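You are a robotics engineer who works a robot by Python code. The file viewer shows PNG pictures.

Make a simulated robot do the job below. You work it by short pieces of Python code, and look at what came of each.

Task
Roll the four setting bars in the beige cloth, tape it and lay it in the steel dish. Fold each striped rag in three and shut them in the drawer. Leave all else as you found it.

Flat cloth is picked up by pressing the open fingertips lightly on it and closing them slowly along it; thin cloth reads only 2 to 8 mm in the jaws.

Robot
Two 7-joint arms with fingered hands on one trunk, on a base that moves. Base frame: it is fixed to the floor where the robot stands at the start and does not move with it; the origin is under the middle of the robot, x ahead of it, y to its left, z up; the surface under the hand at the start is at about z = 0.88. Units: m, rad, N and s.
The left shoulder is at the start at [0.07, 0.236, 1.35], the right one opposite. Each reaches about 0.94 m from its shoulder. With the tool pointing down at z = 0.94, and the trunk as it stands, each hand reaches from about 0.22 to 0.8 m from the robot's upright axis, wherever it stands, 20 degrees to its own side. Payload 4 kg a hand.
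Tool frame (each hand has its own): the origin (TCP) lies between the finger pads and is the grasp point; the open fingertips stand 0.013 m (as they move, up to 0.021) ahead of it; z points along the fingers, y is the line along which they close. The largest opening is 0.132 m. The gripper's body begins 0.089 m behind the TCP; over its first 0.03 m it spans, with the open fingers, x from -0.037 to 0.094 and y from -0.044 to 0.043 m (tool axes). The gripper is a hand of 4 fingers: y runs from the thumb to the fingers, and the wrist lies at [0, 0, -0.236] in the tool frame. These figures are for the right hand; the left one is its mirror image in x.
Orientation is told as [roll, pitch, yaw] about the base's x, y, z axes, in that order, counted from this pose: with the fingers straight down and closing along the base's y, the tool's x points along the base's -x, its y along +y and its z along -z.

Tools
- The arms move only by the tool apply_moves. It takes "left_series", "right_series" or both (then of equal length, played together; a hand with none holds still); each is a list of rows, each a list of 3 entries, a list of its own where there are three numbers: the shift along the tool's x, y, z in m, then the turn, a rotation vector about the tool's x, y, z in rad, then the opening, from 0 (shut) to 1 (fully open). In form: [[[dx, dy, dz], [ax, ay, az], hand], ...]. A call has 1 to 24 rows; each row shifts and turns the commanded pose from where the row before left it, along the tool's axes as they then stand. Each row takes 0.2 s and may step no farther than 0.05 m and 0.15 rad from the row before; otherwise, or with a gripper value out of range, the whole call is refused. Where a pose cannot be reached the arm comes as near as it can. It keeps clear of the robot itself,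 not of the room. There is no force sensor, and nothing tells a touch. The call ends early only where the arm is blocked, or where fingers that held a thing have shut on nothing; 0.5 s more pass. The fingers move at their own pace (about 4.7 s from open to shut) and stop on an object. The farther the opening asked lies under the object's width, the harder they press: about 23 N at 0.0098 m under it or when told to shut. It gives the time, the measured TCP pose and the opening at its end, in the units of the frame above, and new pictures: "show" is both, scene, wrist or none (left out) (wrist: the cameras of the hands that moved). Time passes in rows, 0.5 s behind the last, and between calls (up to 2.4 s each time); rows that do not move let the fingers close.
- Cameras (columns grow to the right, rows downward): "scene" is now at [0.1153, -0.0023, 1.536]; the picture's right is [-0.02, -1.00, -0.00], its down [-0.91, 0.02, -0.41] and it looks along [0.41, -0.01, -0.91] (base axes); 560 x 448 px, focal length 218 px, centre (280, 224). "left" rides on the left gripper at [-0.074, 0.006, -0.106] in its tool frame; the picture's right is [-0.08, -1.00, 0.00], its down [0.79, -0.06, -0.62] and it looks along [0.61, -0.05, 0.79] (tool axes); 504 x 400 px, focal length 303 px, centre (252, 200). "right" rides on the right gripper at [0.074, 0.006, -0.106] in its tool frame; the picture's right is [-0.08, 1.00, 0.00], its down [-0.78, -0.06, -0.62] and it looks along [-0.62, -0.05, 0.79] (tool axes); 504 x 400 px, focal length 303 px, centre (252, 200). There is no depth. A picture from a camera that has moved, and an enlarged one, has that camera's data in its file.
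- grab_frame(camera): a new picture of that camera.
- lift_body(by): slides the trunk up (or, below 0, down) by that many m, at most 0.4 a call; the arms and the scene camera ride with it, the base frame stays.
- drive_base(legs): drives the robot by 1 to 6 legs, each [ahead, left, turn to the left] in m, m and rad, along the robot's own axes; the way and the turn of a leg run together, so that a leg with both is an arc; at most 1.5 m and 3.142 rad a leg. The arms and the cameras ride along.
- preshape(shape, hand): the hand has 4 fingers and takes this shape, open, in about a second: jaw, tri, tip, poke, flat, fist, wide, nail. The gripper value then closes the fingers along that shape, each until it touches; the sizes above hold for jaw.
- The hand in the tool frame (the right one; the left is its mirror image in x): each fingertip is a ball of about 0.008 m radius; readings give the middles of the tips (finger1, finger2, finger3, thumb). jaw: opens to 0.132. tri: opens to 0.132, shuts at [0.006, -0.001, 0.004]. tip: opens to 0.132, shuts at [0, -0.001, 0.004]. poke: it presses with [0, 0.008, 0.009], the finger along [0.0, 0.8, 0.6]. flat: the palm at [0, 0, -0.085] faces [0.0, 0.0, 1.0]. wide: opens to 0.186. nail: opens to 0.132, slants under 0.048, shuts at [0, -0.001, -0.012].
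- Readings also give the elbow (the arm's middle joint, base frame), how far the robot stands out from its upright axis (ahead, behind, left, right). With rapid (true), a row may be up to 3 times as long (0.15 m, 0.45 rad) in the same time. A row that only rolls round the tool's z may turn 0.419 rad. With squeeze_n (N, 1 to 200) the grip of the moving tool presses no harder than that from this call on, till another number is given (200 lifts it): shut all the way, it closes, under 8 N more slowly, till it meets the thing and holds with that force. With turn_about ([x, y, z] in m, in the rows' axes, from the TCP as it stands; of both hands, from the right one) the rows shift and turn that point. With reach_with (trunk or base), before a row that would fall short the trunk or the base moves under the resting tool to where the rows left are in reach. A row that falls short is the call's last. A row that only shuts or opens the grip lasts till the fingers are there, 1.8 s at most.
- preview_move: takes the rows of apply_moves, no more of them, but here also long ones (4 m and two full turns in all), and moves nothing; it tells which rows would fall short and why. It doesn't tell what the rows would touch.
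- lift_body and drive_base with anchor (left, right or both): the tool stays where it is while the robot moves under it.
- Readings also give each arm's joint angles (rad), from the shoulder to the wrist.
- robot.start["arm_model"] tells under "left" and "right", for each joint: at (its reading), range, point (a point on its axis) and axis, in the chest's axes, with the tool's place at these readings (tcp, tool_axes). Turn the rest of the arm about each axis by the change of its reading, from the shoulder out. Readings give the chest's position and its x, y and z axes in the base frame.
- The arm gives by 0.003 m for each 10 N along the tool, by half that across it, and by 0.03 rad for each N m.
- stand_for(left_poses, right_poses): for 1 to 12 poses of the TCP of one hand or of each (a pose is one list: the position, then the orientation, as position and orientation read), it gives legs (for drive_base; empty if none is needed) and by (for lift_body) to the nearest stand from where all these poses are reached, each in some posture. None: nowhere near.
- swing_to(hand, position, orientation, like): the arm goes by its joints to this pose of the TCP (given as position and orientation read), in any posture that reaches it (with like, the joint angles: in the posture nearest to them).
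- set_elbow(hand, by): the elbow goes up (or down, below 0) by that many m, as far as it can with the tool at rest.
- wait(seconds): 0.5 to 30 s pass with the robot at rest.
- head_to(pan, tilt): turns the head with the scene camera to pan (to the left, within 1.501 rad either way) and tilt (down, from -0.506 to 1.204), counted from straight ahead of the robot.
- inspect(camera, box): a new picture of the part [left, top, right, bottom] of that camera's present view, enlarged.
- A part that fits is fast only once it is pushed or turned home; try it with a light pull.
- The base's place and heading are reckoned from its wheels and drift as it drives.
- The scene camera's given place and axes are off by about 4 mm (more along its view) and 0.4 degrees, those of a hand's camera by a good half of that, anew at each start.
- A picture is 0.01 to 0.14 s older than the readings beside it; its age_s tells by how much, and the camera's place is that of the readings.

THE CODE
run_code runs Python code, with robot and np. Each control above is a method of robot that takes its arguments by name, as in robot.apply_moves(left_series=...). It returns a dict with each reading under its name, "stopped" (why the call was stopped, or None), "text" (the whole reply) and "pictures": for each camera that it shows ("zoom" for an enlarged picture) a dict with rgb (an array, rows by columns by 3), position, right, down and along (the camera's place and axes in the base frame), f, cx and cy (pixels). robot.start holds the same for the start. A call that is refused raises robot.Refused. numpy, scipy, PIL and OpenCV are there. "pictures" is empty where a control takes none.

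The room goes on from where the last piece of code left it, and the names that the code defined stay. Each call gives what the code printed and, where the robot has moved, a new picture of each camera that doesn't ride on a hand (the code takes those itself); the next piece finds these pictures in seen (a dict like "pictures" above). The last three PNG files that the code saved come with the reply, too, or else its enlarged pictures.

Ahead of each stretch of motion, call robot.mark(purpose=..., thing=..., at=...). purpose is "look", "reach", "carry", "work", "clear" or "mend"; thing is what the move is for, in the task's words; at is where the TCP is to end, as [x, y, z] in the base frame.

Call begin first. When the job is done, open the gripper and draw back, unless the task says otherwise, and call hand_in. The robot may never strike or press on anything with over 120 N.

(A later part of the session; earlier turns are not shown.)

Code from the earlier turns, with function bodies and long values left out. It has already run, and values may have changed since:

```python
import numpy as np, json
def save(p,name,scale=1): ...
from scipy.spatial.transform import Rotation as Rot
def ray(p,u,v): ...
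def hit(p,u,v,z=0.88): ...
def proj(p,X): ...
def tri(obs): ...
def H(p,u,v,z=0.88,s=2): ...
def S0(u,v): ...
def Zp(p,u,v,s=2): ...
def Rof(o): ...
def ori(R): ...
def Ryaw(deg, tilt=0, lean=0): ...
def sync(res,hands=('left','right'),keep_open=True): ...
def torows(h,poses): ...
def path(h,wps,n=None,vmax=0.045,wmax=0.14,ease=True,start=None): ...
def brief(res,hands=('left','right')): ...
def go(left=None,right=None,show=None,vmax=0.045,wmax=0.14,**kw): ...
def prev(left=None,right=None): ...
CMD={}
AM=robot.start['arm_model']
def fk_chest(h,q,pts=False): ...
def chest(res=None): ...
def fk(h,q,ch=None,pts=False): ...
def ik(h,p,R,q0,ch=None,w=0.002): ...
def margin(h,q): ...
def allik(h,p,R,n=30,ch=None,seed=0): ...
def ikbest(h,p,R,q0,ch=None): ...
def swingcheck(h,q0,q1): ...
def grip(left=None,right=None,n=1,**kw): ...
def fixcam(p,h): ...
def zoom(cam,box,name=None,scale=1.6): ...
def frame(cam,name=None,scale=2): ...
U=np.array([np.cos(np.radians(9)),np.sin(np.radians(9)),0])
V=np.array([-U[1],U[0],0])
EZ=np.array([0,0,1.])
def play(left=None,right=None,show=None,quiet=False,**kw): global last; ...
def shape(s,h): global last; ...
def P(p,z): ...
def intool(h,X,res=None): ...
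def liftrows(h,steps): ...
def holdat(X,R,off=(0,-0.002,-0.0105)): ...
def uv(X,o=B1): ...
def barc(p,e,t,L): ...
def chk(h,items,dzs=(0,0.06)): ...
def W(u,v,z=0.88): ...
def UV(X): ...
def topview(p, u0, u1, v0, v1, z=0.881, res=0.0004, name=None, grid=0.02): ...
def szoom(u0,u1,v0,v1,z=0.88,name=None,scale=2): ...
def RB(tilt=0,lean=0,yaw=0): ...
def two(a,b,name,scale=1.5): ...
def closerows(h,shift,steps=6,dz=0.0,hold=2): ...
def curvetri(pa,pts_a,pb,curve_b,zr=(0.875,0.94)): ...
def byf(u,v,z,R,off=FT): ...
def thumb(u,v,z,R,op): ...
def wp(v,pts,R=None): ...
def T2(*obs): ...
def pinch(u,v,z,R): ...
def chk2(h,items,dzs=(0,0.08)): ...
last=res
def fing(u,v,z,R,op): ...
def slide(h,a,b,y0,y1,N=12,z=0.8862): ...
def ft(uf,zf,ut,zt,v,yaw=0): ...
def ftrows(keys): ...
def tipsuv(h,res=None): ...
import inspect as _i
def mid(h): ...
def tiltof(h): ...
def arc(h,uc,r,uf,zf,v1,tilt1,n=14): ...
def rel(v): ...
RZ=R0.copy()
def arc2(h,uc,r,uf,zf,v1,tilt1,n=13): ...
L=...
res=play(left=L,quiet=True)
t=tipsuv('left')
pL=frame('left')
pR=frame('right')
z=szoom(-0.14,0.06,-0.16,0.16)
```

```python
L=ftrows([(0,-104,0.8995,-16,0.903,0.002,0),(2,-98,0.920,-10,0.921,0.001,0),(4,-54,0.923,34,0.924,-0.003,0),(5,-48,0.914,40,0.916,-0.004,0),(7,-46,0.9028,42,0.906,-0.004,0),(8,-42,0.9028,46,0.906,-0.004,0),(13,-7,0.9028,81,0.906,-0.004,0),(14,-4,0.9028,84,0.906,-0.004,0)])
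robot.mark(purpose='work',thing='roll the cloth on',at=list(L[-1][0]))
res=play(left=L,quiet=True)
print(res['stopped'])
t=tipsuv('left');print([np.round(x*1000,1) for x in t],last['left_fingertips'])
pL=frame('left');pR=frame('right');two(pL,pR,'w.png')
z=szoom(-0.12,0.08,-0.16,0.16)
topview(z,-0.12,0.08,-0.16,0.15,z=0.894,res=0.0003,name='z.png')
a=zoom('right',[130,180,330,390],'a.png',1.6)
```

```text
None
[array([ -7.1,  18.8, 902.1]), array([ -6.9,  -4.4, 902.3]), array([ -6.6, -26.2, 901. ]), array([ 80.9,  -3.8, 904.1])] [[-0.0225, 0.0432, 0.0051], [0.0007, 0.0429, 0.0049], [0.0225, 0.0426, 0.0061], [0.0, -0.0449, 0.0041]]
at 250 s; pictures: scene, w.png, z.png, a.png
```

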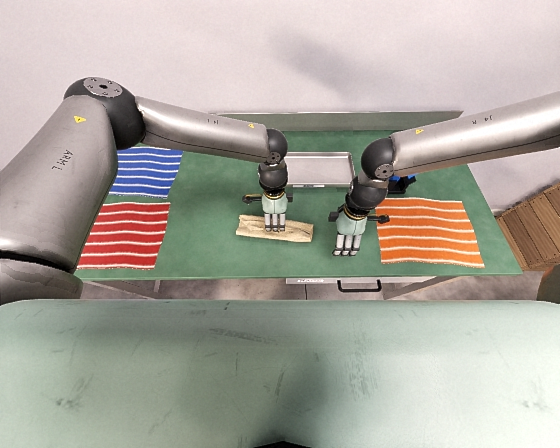

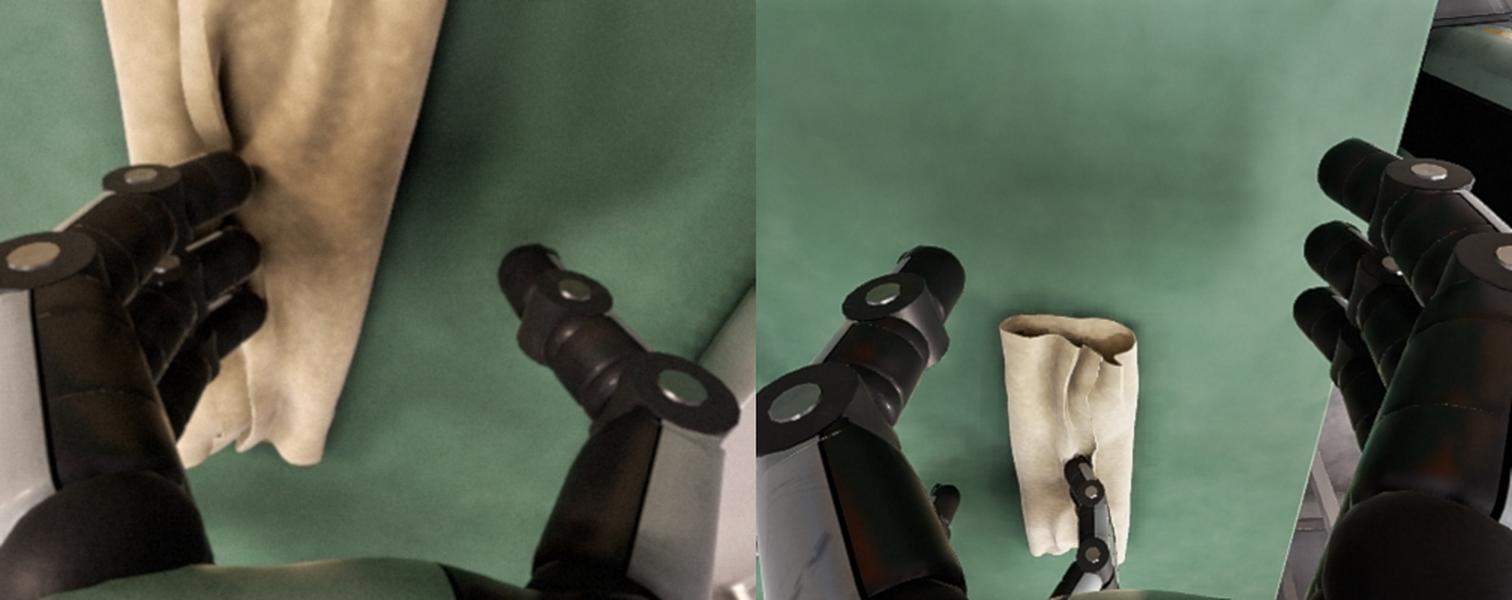

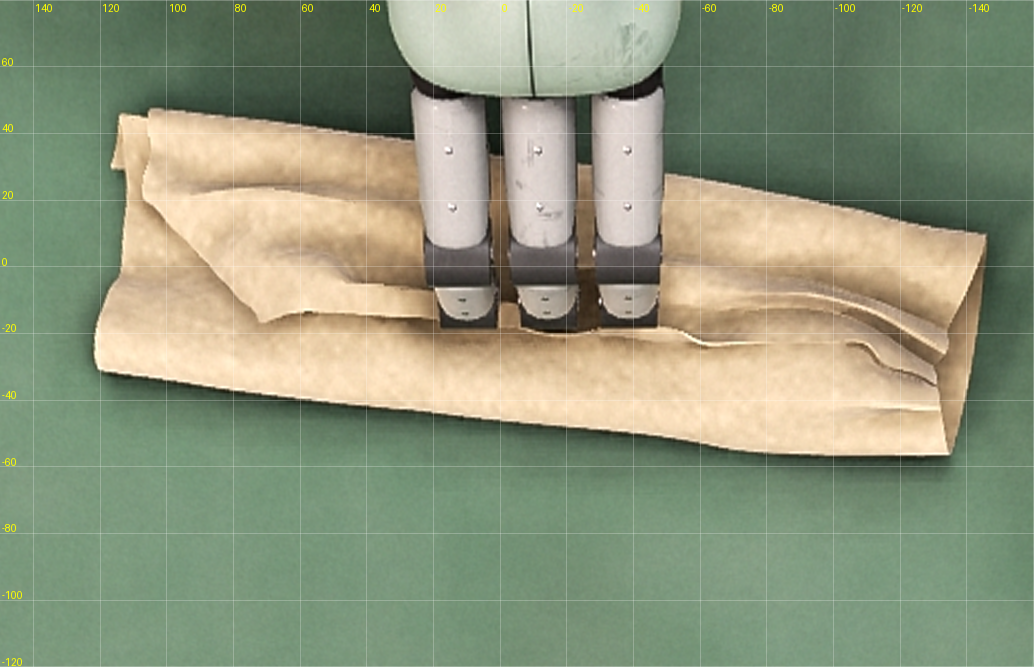

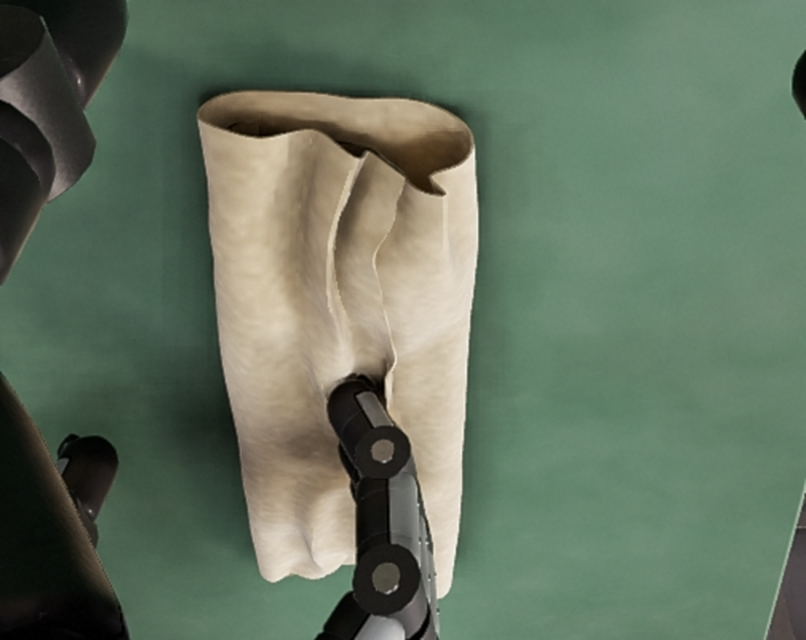

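```python
tl=np.array([[0.5472,-0.3287,0.9546],[0.5705,-0.3246,0.9544]]);tf=np.array([[0.5494,-0.3661,1.0166],[0.571,-0.3615,1.017]])
print([UV(x) for x in list(tl)+list(tf)])
tdir=tf.mean(0)-tl.mean(0);tdir/=np.linalg.norm(tdir)
tw=(tl[1]-tl[0])+(tf[1]-tf[0]);tw-=tdir*(tw@tdir);tw/=np.linalg.norm(tw)
zt=-tdir;xt=-tw;yt=np.cross(zt,xt);RT=np.c_[xt,yt,zt]
print(RT,np.degrees(ori(RT)))
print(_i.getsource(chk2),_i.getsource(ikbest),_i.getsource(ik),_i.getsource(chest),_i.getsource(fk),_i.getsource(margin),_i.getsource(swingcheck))
```

```text
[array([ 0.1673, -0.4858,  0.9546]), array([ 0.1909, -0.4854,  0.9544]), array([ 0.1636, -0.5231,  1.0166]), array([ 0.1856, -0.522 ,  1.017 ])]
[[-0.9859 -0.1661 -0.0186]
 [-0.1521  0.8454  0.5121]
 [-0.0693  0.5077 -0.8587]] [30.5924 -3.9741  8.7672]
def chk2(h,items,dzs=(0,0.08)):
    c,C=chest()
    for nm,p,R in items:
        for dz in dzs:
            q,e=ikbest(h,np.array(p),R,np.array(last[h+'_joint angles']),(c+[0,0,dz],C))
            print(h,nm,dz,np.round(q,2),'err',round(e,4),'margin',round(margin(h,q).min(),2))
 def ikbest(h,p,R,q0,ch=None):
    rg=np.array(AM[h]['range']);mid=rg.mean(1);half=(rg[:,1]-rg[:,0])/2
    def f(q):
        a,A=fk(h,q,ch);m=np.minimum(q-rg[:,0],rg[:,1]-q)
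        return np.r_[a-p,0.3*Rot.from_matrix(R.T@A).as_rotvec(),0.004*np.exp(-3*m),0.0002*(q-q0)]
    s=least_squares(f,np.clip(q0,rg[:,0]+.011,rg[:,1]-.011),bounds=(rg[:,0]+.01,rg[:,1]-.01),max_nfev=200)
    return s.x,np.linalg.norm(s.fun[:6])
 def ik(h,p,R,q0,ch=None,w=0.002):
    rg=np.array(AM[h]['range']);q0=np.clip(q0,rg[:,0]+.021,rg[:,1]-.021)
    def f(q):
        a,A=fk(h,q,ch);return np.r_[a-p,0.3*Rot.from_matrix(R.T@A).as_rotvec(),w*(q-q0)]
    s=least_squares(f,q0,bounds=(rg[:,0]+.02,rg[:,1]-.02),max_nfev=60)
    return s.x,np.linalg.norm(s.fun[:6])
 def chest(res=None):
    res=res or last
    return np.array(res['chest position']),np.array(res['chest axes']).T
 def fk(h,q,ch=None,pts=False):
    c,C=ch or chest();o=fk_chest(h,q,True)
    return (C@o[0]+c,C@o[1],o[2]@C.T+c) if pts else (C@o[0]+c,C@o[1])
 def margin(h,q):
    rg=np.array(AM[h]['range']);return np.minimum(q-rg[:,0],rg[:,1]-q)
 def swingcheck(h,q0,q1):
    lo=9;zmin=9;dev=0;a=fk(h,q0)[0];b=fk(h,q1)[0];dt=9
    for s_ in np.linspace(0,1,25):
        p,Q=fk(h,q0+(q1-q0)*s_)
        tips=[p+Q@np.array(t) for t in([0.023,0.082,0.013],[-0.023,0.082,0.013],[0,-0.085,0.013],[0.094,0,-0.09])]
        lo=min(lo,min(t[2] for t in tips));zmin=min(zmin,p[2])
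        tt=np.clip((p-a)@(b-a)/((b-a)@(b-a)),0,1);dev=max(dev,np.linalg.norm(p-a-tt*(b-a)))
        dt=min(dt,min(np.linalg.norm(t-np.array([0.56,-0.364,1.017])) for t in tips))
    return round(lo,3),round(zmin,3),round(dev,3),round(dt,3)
at 250 s; pictures: none, as the robot has not moved
```

```python
c,C=chest()
gpos=tf.mean(0)-tdir*0.012+V*0.005
pre=gpos+tdir*0.085
for fw in (0.0,0.10,0.13):
  for dz in (0,-0.08):
    ch=(c+U*fw+EZ*dz,C);q=np.array(last['right_joint angles']);out=[]
    for nm,p,R in (('pre',pre,RT),('grasp',gpos,RT),('up',gpos+EZ*0.08,RT),('app',W(0.012,-0.01,0.917),RB(-58,yaw=-7))):
        q,e=ikbest('right',p,R,q,ch);out.append((nm,np.round(q,2).tolist(),round(e,4),round(margin('right',q).min(),2)))
    print(fw,dz);[print('  ',o) for o in out]
print(AM['right']['range'])
```

```text
0.0 0
   ('pre', [1.68, 0.72, -2.56, 0.47, -0.94, 1.37, 0.08], np.float64(0.0084), np.float64(0.01))
   ('grasp', [1.54, 0.7, -2.39, 0.5, -0.85, 1.23, 0.17], np.float64(0.0002), np.float64(0.17))
   ('up', [1.74, 0.72, -2.46, 0.59, -1.05, 1.24, 0.07], np.float64(0.0003), np.float64(0.1))
   ('app', [1.44, -0.2, -2.56, 0.78, -0.83, 1.42, -0.21], np.float64(0.0585), np.float64(0.01))
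0.0 -0.08
   ('pre', [1.89, 0.75, -2.56, 0.59, -1.22, 1.28, -0.09], np.float64(0.0219), np.float64(0.01))
   ('grasp', [1.74, 0.72, -2.46, 0.59, -1.05, 1.24, 0.07], np.float64(0.0003), np.float64(0.1))
   ('up', [1.91, 0.7, -2.56, 0.63, -1.22, 1.29, -0.02], np.float64(0.006), np.float64(0.01))
   ('app', [1.6, -0.18, -2.56, 0.91, -0.72, 1.52, -0.07], np.float64(0.0399), np.float64(0.01))
0.1 0
   ('pre', [1.89, 1.11, -2.29, 1.01, -1.25, 0.89, -0.09], np.float64(0.0001), np.float64(0.22))
   ('grasp', [1.65, 1.14, -2.09, 1.13, -1.07, 0.75, 0.07], np.float64(0.0), np.float64(0.4))
   ('up', [1.93, 1.16, -2.22, 1.2, -1.21, 0.77, 0.07], np.float64(0.0001), np.float64(0.26))
   ('app', [1.4, -0.24, -2.56, 0.87, -0.91, 1.4, -0.26], np.float64(0.0019), np.float64(0.01))
0.1 -0.08
   ('pre', [2.13, 1.06, -2.45, 1.0, -1.4, 0.96, -0.15], np.float64(0.0003), np.float64(0.07))
   ('grasp', [1.93, 1.16, -2.22, 1.2, -1.21, 0.77, 0.07], np.float64(0.0001), np.float64(0.26))
   ('up', [2.18, 1.12, -2.36, 1.2, -1.34, 0.85, 0.05], np.float64(0.0001), np.float64(0.12))
   ('app', [1.59, -0.14, -2.4, 1.13, -0.98, 1.35, -0.2], np.float64(0.0002), np.float64(0.16))
0.13 0
   ('pre', [1.95, 1.22, -2.27, 1.15, -1.28, 0.79, -0.08], np.float64(0.0001), np.float64(0.18))
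   ('grasp', [1.66, 1.24, -2.06, 1.26, -1.08, 0.68, 0.08], np.float64(0.0), np.float64(0.38))
   ('up', [1.97, 1.27, -2.2, 1.33, -1.25, 0.7, 0.08], np.float64(0.0001), np.float64(0.22))
   ('app', [1.39, -0.17, -2.41, 0.99, -1.03, 1.25, -0.29], np.float64(0.0002), np.float64(0.15))
0.13 -0.08
   ('pre', [2.23, 1.18, -2.44, 1.15, -1.44, 0.85, -0.12], np.float64(0.0002), np.float64(0.03))
   ('grasp', [1.97, 1.27, -2.2, 1.33, -1.24, 0.7, 0.08], np.float64(0.0001), np.float64(0.22))
   ('up', [2.26, 1.23, -2.36, 1.33, -1.39, 0.77, 0.07], np.float64(0.0001), np.float64(0.08))
   ('app', [1.57, -0.05, -2.28, 1.26, -1.02, 1.21, -0.16], np.float64(0.0001), np.float64(0.29))
[[-1.15192, 2.96706], [-0.40143, 2.56563], [-2.56563, 2.56563], [0.03491, 2.51327], [-1.46608, 1.46608], [-2.00713, 2.00713], [-3.00197, 3.00197]]
at 250 s; pictures: none, as the robot has not moved
```

```python
robot.mark(purpose='reach',thing='tape',at=list(pre))
pl,Rl,ol=CMD['left']
res=go(left=[(pl+EZ*0.03,Rl,ol*0.132,2),(W(-0.02,0.09,0.965),RZ,0.07,5),(W(-0.075,0.145,0.965),RZ,0.07,4)],
       right=[(W(-0.02,-0.34,1.02),Rot.from_matrix(np.array([RZ,RT])).mean([0.6,0.4]).as_matrix(),0.06),(pre-U*0.13,RT,0.055)],quiet=True,wmax=0.135)
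brief(res,('right',))
pR0=frame('right','r0.png',1.5)
z=szoom(-0.12,0.08,-0.16,0.16)
topview(z,-0.12,0.08,-0.16,0.15,z=0.894,res=0.0003,name='z.png')
```

```text
right pos [ 0.4321 -0.4182  1.0766] err mm [-0.3 -1.6 -2.9] ori [30.5 -3.8  8.7] open 0.0552 
   tips [[0.0228, 0.0348, 0.0066], [-0.0006, 0.0351, 0.0043], [-0.0228, 0.0353, 0.0043], [0.0002, -0.0366, 0.0028]] 
   q [1.843, 1.251, -2.089, 1.133, -1.367, 0.721, -0.129] elb [0.1562, -0.4939, 1.408]
t 253.4 chest [-0.1318, 0.0214, 1.3869] base [-0.1388, 0.0214, 0.162]
at 253 s; pictures: scene, r0.png, z.png
```

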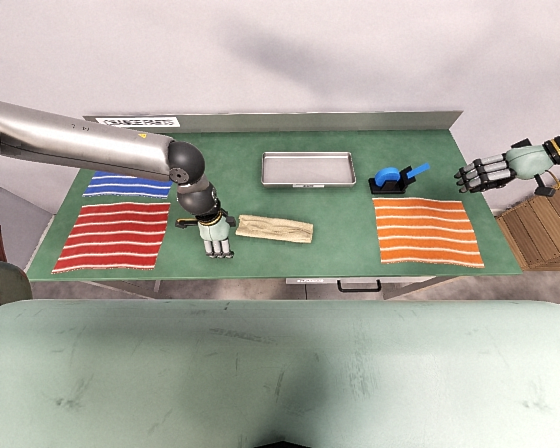

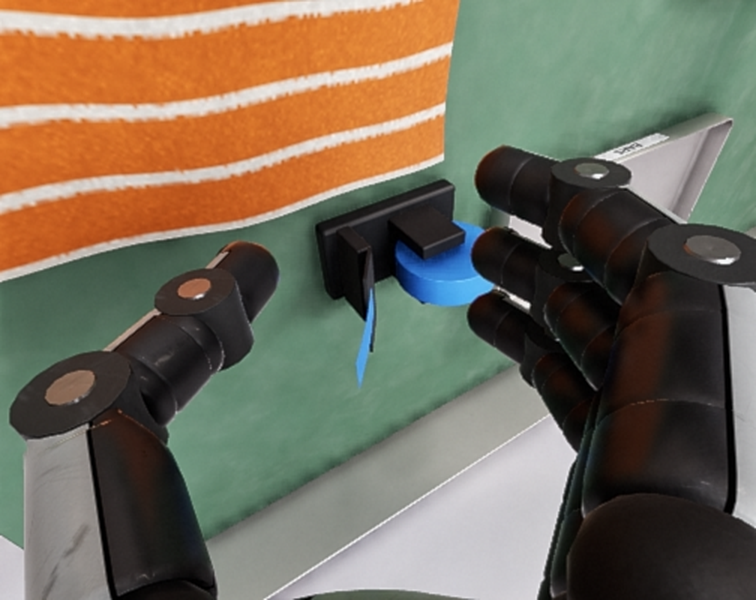

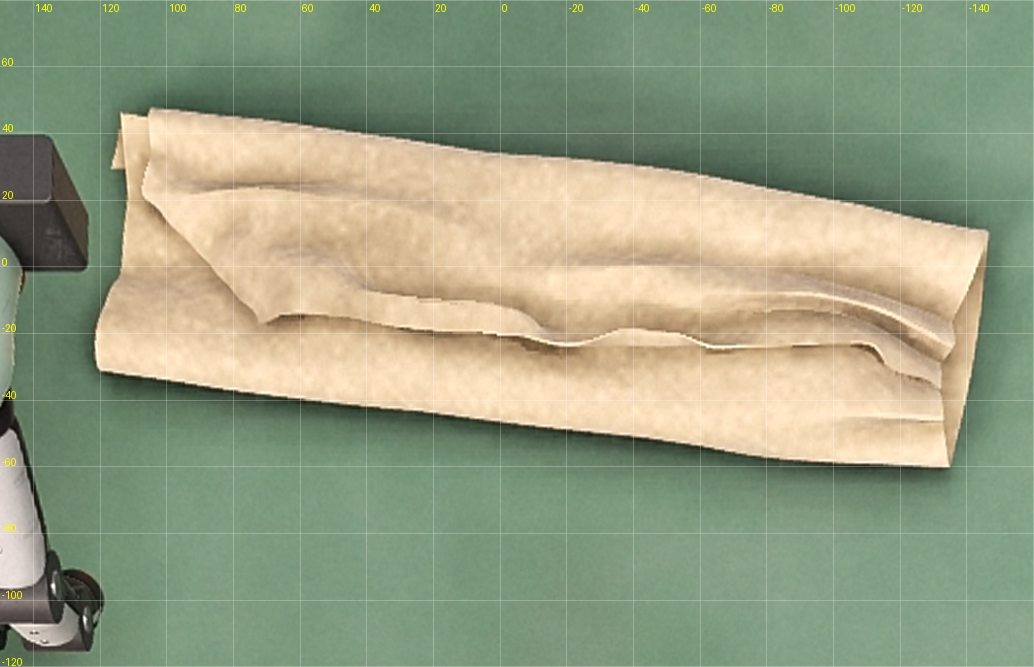

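```python
zT0=zoom('right',[200,160,300,270],'a.png',2)
zS0=zoom('scene',[365,150,445,205],'b.png',2)
print(zT0['rgb'].shape,zS0['rgb'].shape)
for X in list(tl)+list(tf): print(proj(zT0,X+V*0.005)*2,proj(zS0,X)*2)
```

```text
(400, 504, 3) (448, 560, 3)
[579.9069 243.631 ] [593.3831 454.9174]
[586.1901 359.9311] [567.9134 382.7314]
[588.1326 609.7966] [891.2672 300.6778]
[602.4858 721.5808] [859.7103 228.4536]
at 253 s; pictures: a.png, b.png
```

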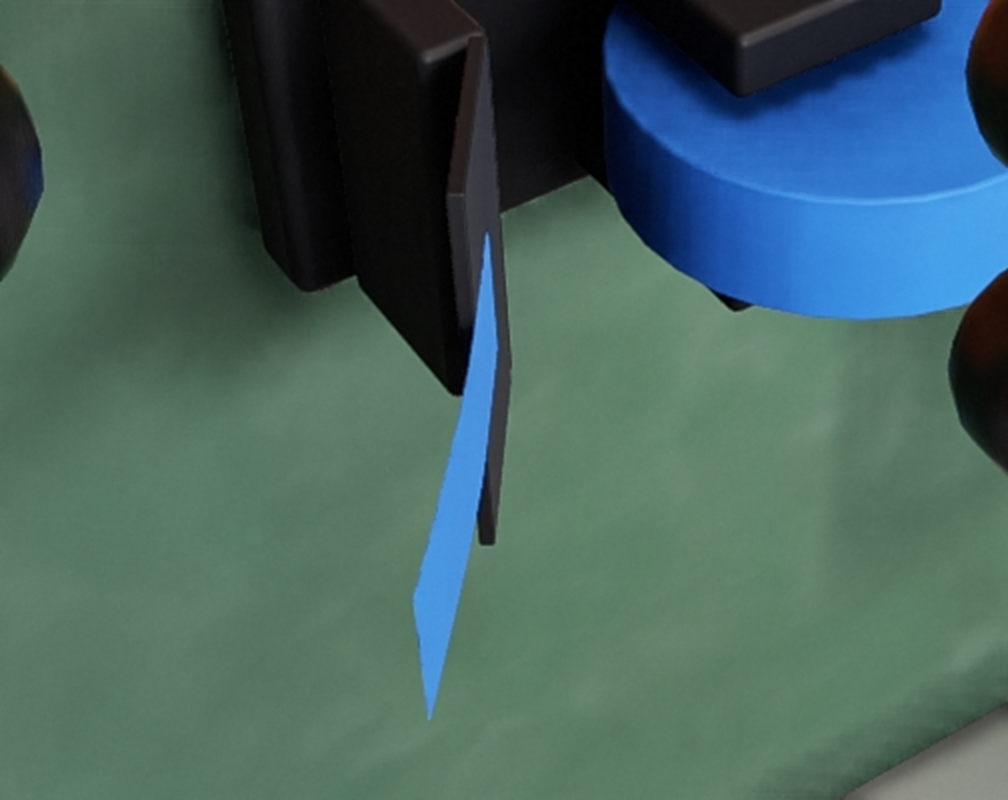

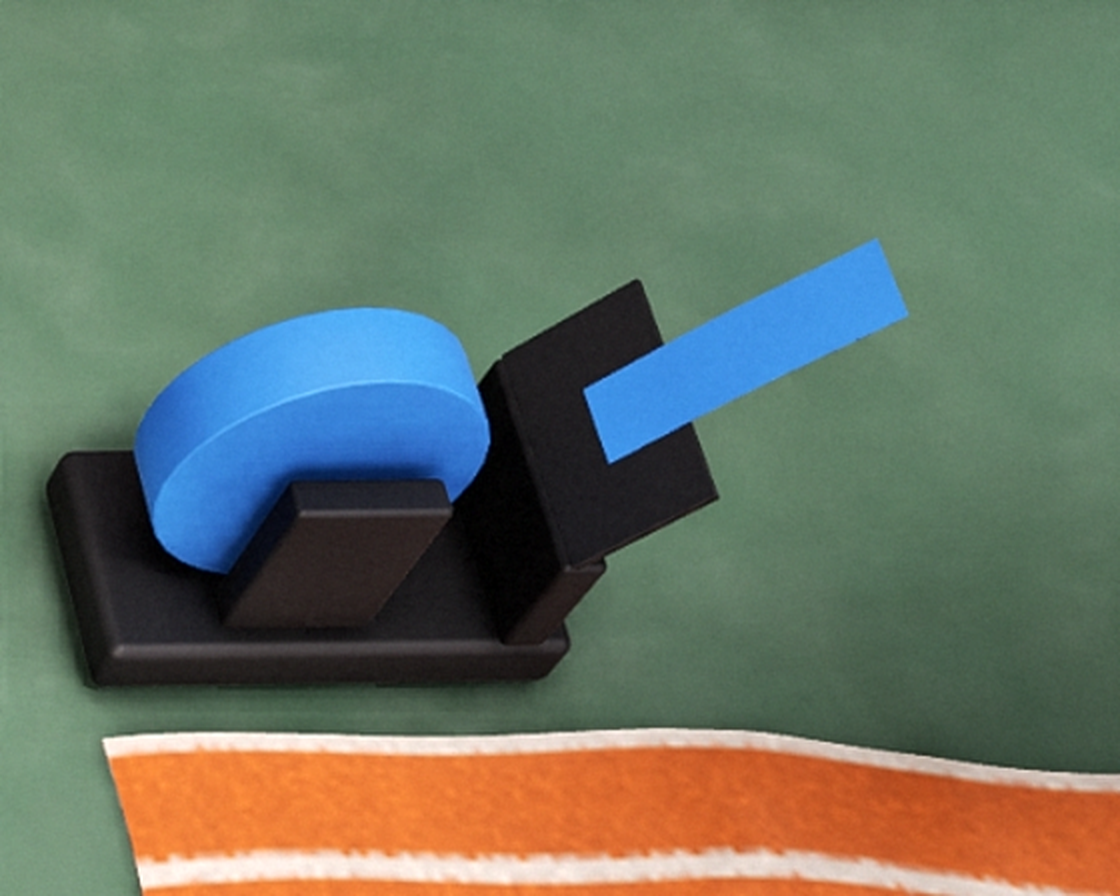

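```python
obs=[((487,234),(609,463)),((497,348),(584,390)),((413,598),(908,314)),((430,721),(878,238))]
TC=[]
for a,b in obs:
    X,e=tri([Zp(zT0,*a),Zp(zS0,*b)]);TC.append(X);print(X,UV(X),e)
TC=np.array(TC)
print(np.linalg.norm(TC[2:].mean(0)-TC[:2].mean(0)),np.linalg.norm(TC[0]-TC[1]),np.linalg.norm(TC[2]-TC[3]))
print([np.round(x*1000,1) for x in tipsuv('right')])
```

```text
[ 0.5477 -0.3352  0.9487] [ 0.1667 -0.4923  0.9487] [0.0021 0.0021]
[ 0.571  -0.3311  0.9484] [ 0.1904 -0.4919  0.9484] [0.0024 0.0024]
[ 0.5548 -0.3771  1.0039] [ 0.1672 -0.5348  1.0039] [0.0027 0.0027]
[ 0.5786 -0.3732  1.004 ] [ 0.1913 -0.5347  1.004 ] [0.0025 0.0025]
0.06991846607319081 0.023663223238674123 0.02412522604571711
[array([  16.2, -522.8, 1087. ]), array([  39.4, -523.8, 1090.7]), array([  61.6, -523.7, 1092.3]), array([  40.6, -586.4, 1055.7])]
at 253 s; pictures: none, as the robot has not moved
```

```python
res=robot.drive_base(legs=[[0.13,0,0]]);last=res;sync(res)
brief(res)
pR1=frame('right','r1.png',1.5)
q=np.array([proj(pR1,X) for X in TC]);lo=q.min(0)-35;hi=q.max(0)+35
zT1=zoom('right',[lo[0],lo[1],hi[0],hi[1]],'a.png',2)
print([proj(zT1,X)*2 for X in TC])
```

```text
left pos [0.3348 0.2759 0.9631] err mm [0. 0. 0.] ori [ 0.2 -0.2 98.9] open 0.0708 
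   tips [[-0.0225, 0.0432, 0.0051], [0.0007, 0.0429, 0.0049], [0.0224, 0.0432, 0.0043], [0.0, -0.0449, 0.0041]] 
   q [1.644, 0.677, -2.075, 2.21, -1.164, -0.22, -0.106] elb [0.2741, 0.527, 1.3931]
right pos [ 0.5595 -0.3984  1.0764] err mm [0. 0. 0.] ori [30.5 -3.8  8.7] open 0.0552 
   tips [[0.0228, 0.0348, 0.0066], [-0.0006, 0.0351, 0.0043], [-0.0228, 0.0353, 0.0043], [0.0002, -0.0366, 0.0028]] 
   q [1.843, 1.253, -2.089, 1.134, -1.367, 0.719, -0.127] elb [0.282, -0.4739, 1.409]
t 255.4 chest [-0.0035, 0.042, 1.387] base [-0.0079, 0.0457, 0.162]
[array([549.5964, 194.6627]), array([563.2919, 357.7101]), array([453.3825, 415.359 ]), array([478.001 , 608.0814])]
at 255 s; pictures: scene, r1.png, a.png
```

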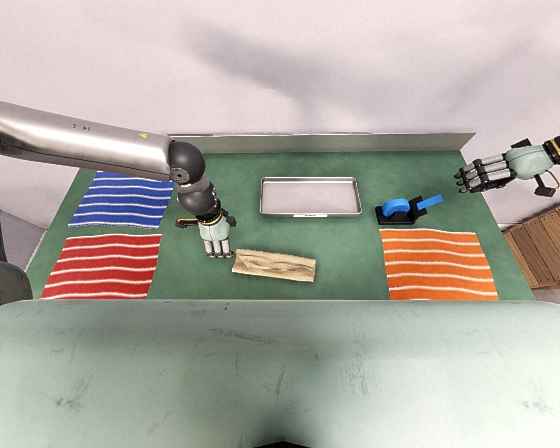

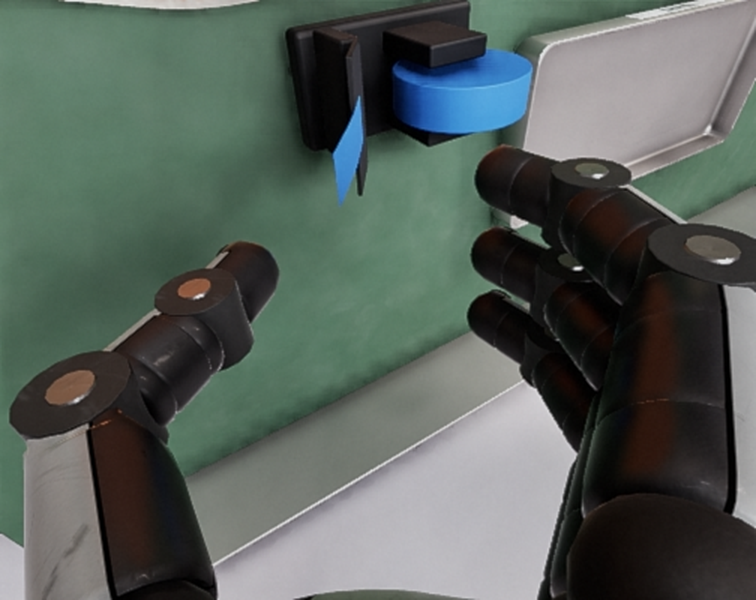

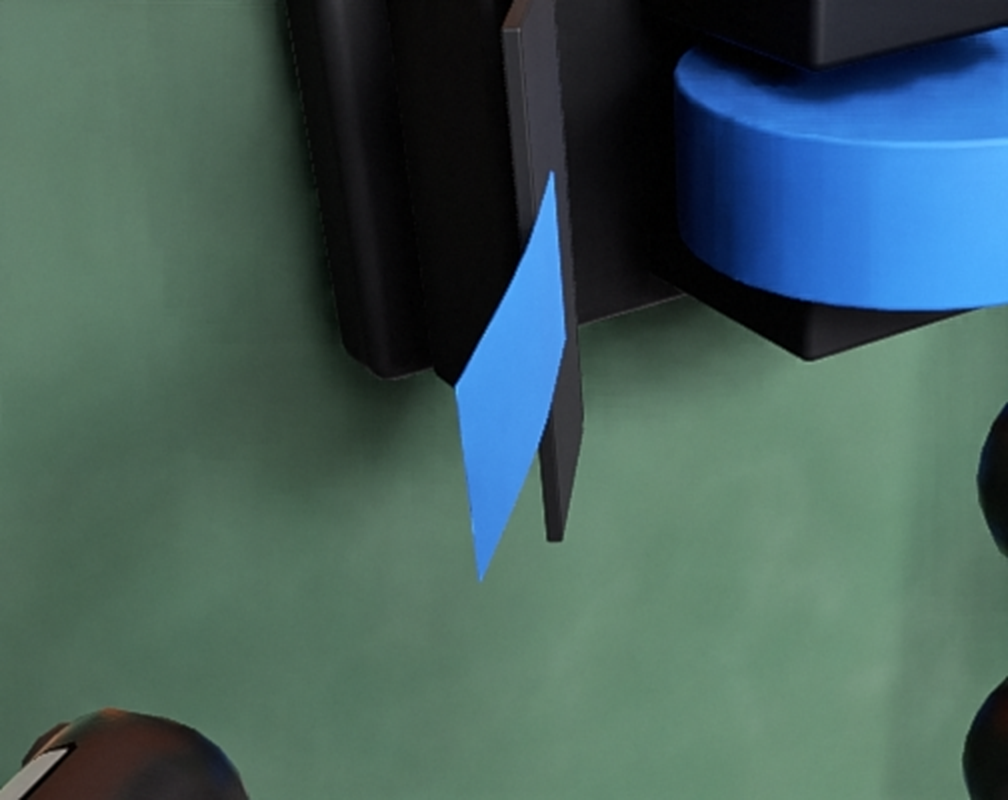

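```python
obs1=[(552,171),(566,340),(456,388),(481,581)]
TC1=[]
for (a,b),c_ in zip(obs,obs1):
    X,e=tri([Zp(zT0,*a),Zp(zT1,*c_)]);TC1.append(X);print(X,UV(X),e)
TC1=np.array(TC1)
print(np.linalg.norm(TC1[2:].mean(0)-TC1[:2].mean(0)),np.linalg.norm(TC1[0]-TC1[1]),np.linalg.norm(TC1[2]-TC1[3]))
print([intool('right',X) for X in TC1])
# check the thumb and finger tips in the picture
for t in last['right_fingertips']:
    X=np.array(last['right_position'])+Rof(last['right_orientation'])@np.array(t);print(proj(pR1,X)*1.5)
```

```text
[ 0.5444 -0.3361  0.9496] [ 0.1633 -0.4927  0.9496] [0.0005 0.0005]
[ 0.5687 -0.3309  0.9474] [ 0.1882 -0.4913  0.9474] [0.0006 0.0006]
[ 0.5523 -0.3768  1.0027] [ 0.1647 -0.5341  1.0027] [0.0005 0.0005]
[ 0.5754 -0.3731  1.0034] [ 0.1882 -0.5342  1.0034] [0.0005 0.0005]
0.06895079053194876 0.025009307235873284 0.023459321313261637
[array([ 0.0139, -0.009 ,  0.1411]), array([-0.0108, -0.0096,  0.1452]), array([ 0.0087, -0.0178,  0.0745]), array([-0.0147, -0.0182,  0.0753])]
[503.6702 180.6204]
[499.0448 260.4082]
[493.7519 318.729 ]
[253.3087 276.954 ]
at 255 s; pictures: none, as the robot has not moved
```

```python
tw=(TC1[1]-TC1[0])+(TC1[3]-TC1[2]);tw[2]=0;tw/=np.linalg.norm(tw)
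hd=np.cross(tw,EZ)  # horizontal direction in which the strip rises
print(tw,hd)
tdir=hd*np.cos(np.radians(50))+EZ*np.sin(np.radians(50))
zt=-tdir;xt=-tw;yt=np.cross(zt,xt);RT=np.c_[xt,yt,zt]
G=TC1[2:].mean(0)-tdir*0.012
gp=G-RT@np.array([0,0.001,0.004])
robot.mark(purpose='reach',thing='tape',at=list(gp))
res=go(right=[(gp+tdir*0.035,RT,0.036,4),(gp,RT,0.030,4)],quiet=True)
brief(res,('right',))
pR=frame('right','r1.png',2)
print([intool('right',X) for X in TC1])
```

```text
[0.9829 0.1839 0.    ] [ 0.1839 -0.9829  0.    ]
right pos [ 0.5627 -0.3708  0.997 ] err mm [-0.3 -0.1  0.7] ori [40.1  0.  10.7] open 0.0286 
   tips [[0.0233, 0.0232, 0.0053], [0.0002, 0.0238, 0.0064], [-0.0232, 0.023, 0.0059], [-0.0011, -0.0247, 0.0044]] 
   q [1.557, 1.016, -2.183, 0.813, -1.25, 1.098, -0.241] elb [0.3451, -0.423, 1.3589]
t 258.0 chest [-0.0043, 0.0421, 1.38] base [-0.0081, 0.0456, 0.162]
[array([ 0.0116, -0.0019,  0.0604]), array([-0.0133, -0.0028,  0.0625]), array([ 0.0114,  0.0007, -0.0069]), array([-0.0121,  0.0006, -0.0079])]
at 258 s; pictures: scene, r1.png
```

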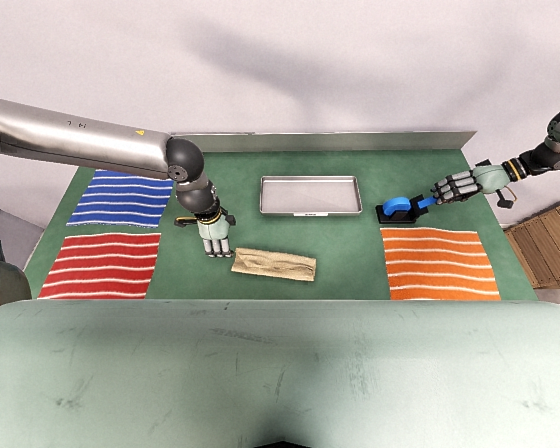

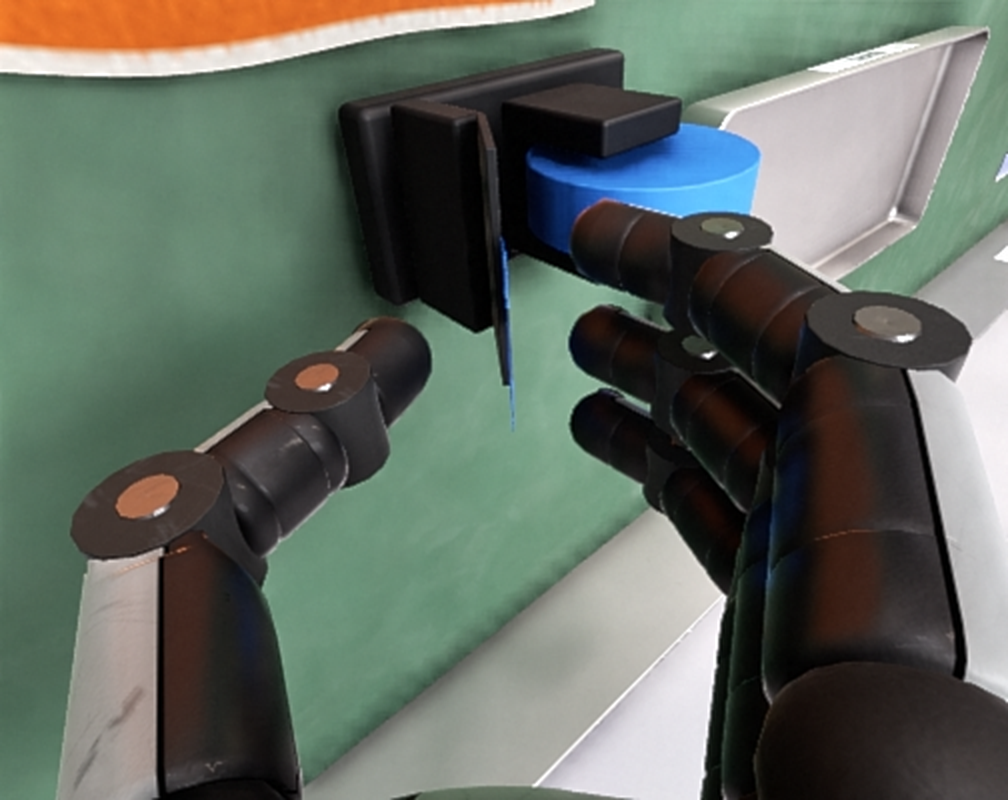

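```python
p,R,o=CMD['right']
res=play(right=[(p,R,0.0)]*2,quiet=True,squeeze_n=15)
t=tipsuv('right');print(res['right_fingertips'],np.linalg.norm(t[1]-t[3]),res['right_opening'])
pR=frame('right','r1.png',2)
zS=zoom('scene',[370,165,480,240],'b.png',2)
```

```text
[[0.0225, -0.0041, 0.0028], [0.0001, 0.0078, 0.0078], [-0.0229, -0.0084, 0.0015], [-0.0001, -0.0077, 0.0057]] 0.015657586020839838 0.0
at 260 s; pictures: scene, r1.png, b.png
```

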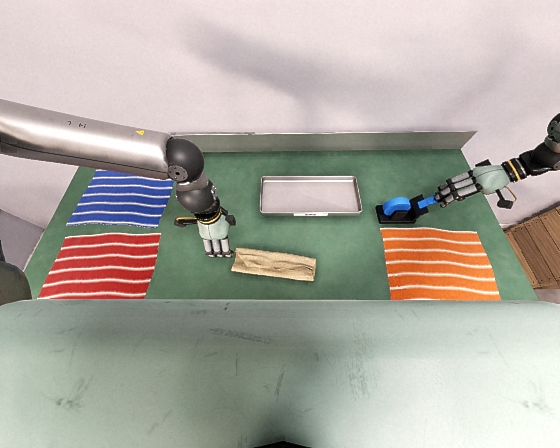

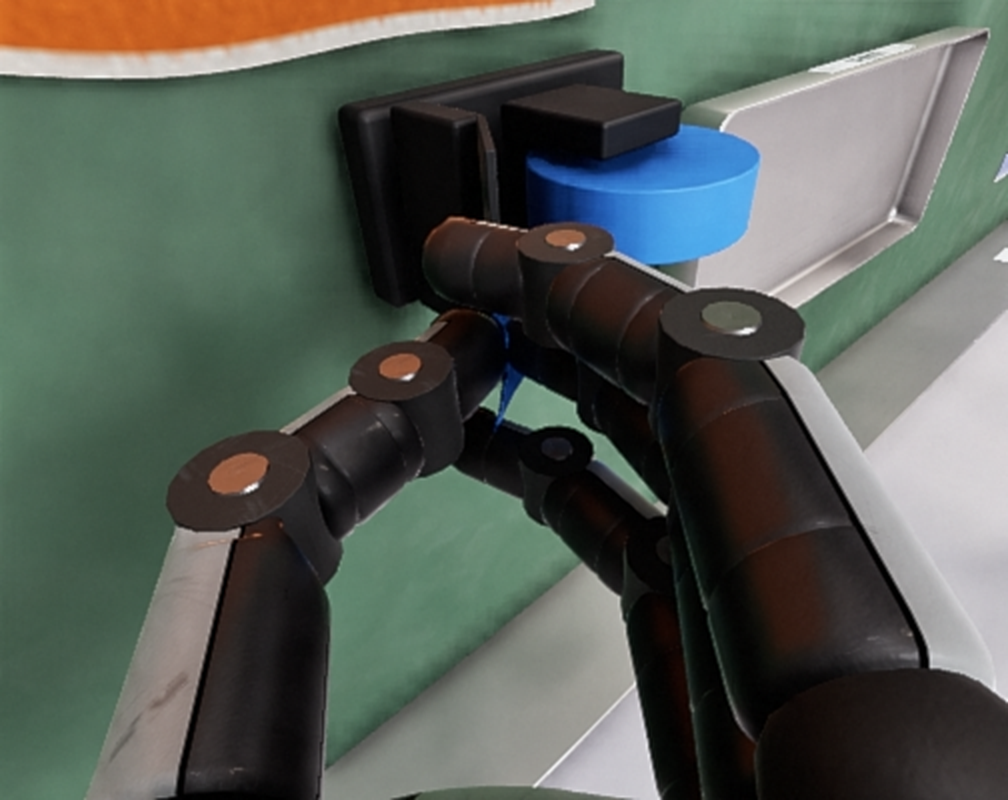

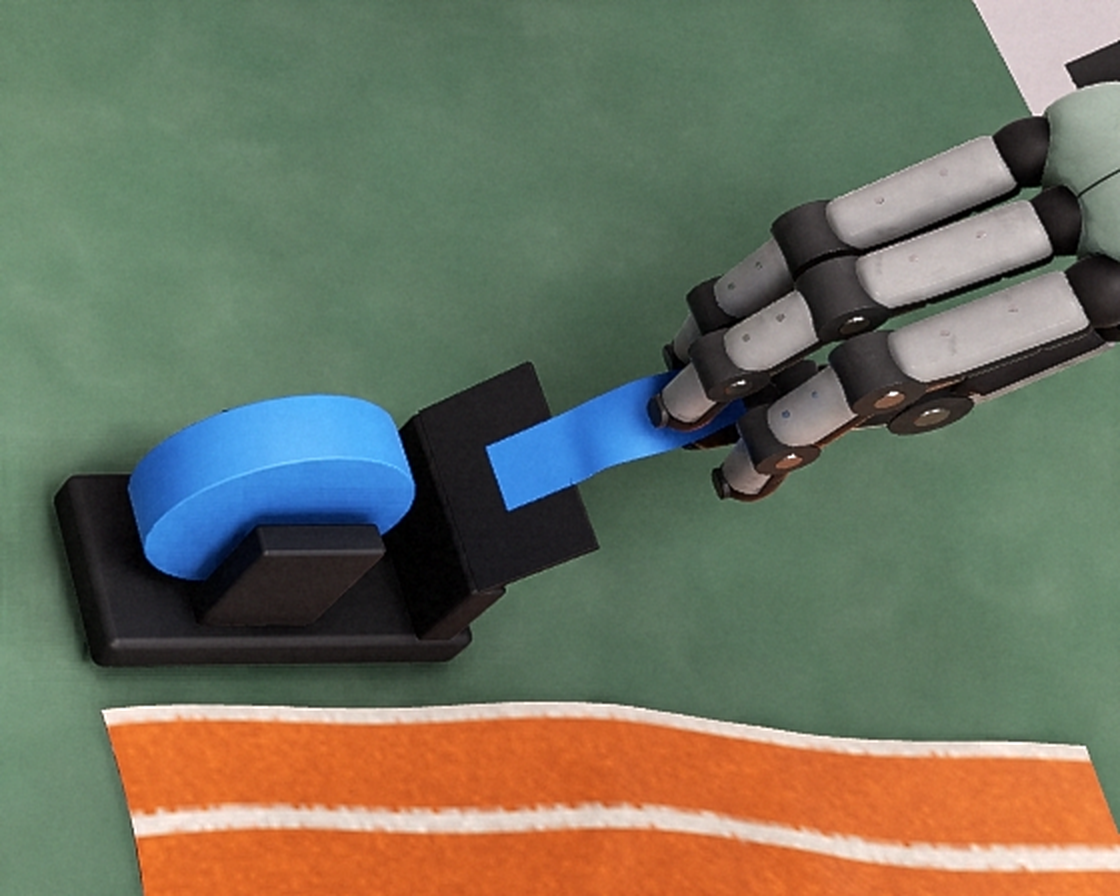

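```python
E0=TC1[:2].mean(0)+0.018*(hd*np.cos(np.radians(60))+EZ*np.sin(np.radians(60)))
m=np.array([0,0.0,0.0067])
def tapeR(sl):
    t=hd*np.cos(np.radians(sl))+EZ*np.sin(np.radians(sl));return np.c_[-tw,np.cross(-t,-tw),-t]
P0=CMD['right'][0]+RT@m;print(np.linalg.norm(P0-E0))
rows=[]
for ang,r,sl in ((60,0.039,54),(74,0.040,60),(88,0.041,67),(100,0.043,74),(105,0.049,80),(106,0.057,85),(105,0.067,88),(103,0.079,90),(101,0.092,90)):
    X=E0+r*(hd*np.cos(np.radians(ang))+EZ*np.sin(np.radians(ang)));R=tapeR(sl);rows.append((X-R@m,R,0.0))
robot.mark(purpose='work',thing='tape: peel it off the dispenser',at=list(rows[-1][0]))
res=play(right=rows,quiet=True)
t=tipsuv('right');print(res['stopped'],res['right_fingertips'],np.linalg.norm(t[1]-t[3]),res['right_opening'])
pR=frame('right','r1.png',2)
zS=zoom('scene',[370,150,480,240],'b.png',2)
```

```text
0.0364900175722663
None [[0.0225, -0.0041, 0.0028], [0.0001, 0.01, 0.009], [-0.0233, -0.0085, 0.0012], [-0.0003, -0.0045, 0.0026]] 0.015869782607206687 0.0
at 264 s; pictures: scene, r1.png, b.png
```

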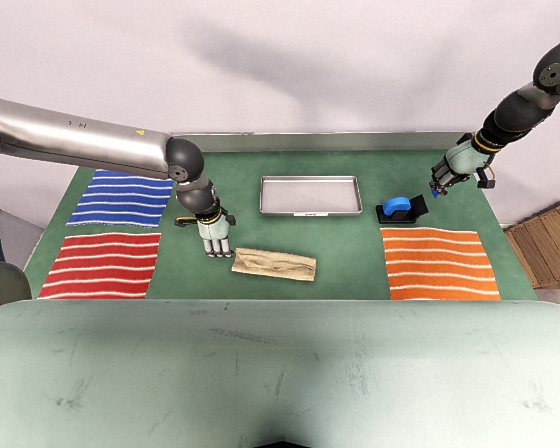

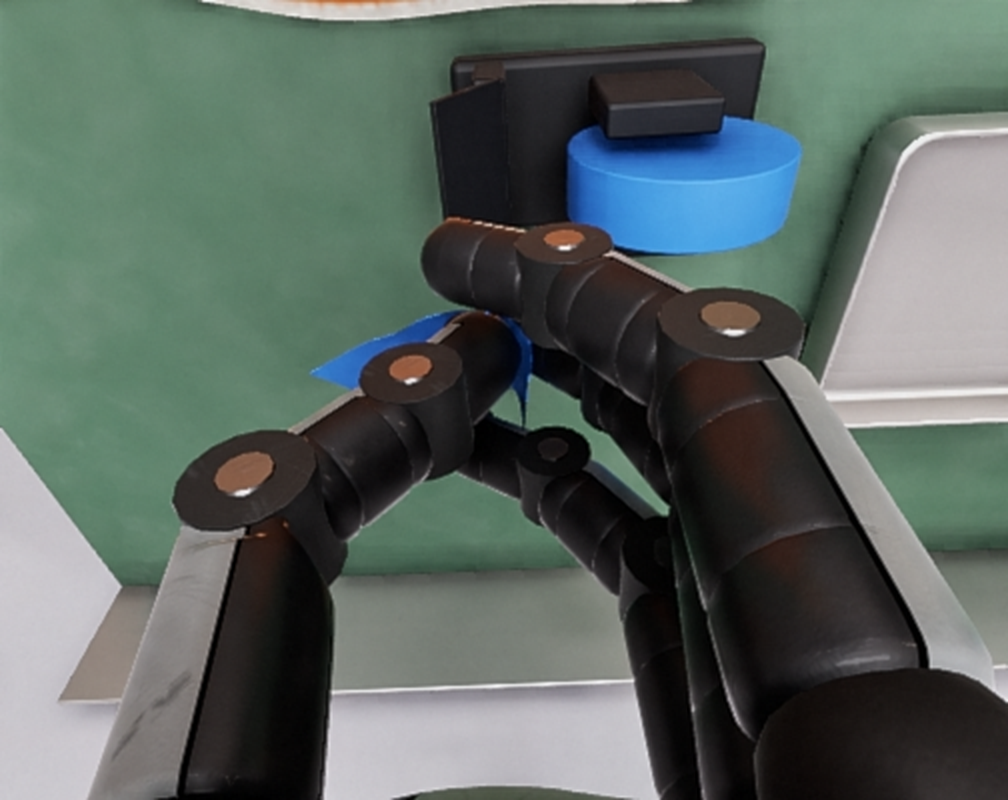

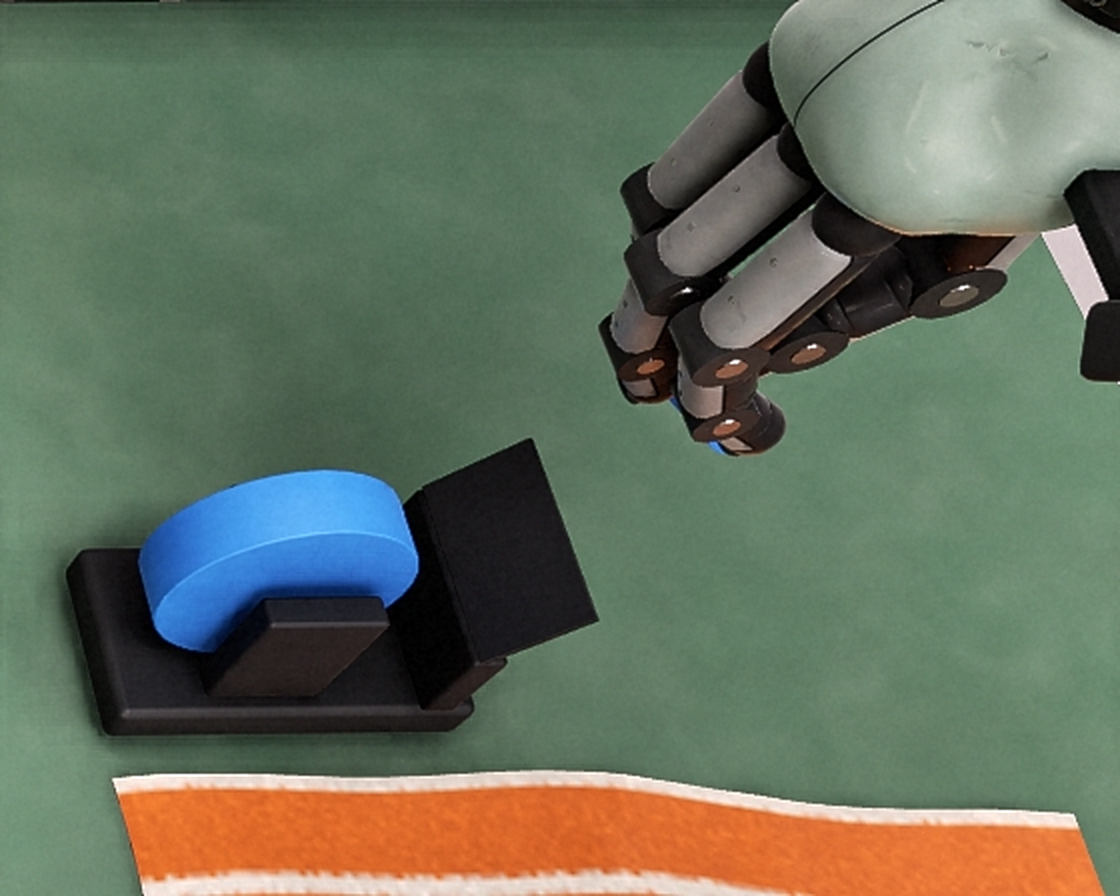

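```python
zR=zoom('right',[120,90,320,250],'r1.png',2)
zS=zoom('scene',[415,165,465,205],'b.png',2)
pL=frame('left','l.png',2)
print(zR.keys())
```

```text
dict_keys(['position', 'right', 'down', 'along', 'f', 'cx', 'cy', 'age_s', 'rgb'])
at 265 s; pictures: r1.png, b.png, l.png
```

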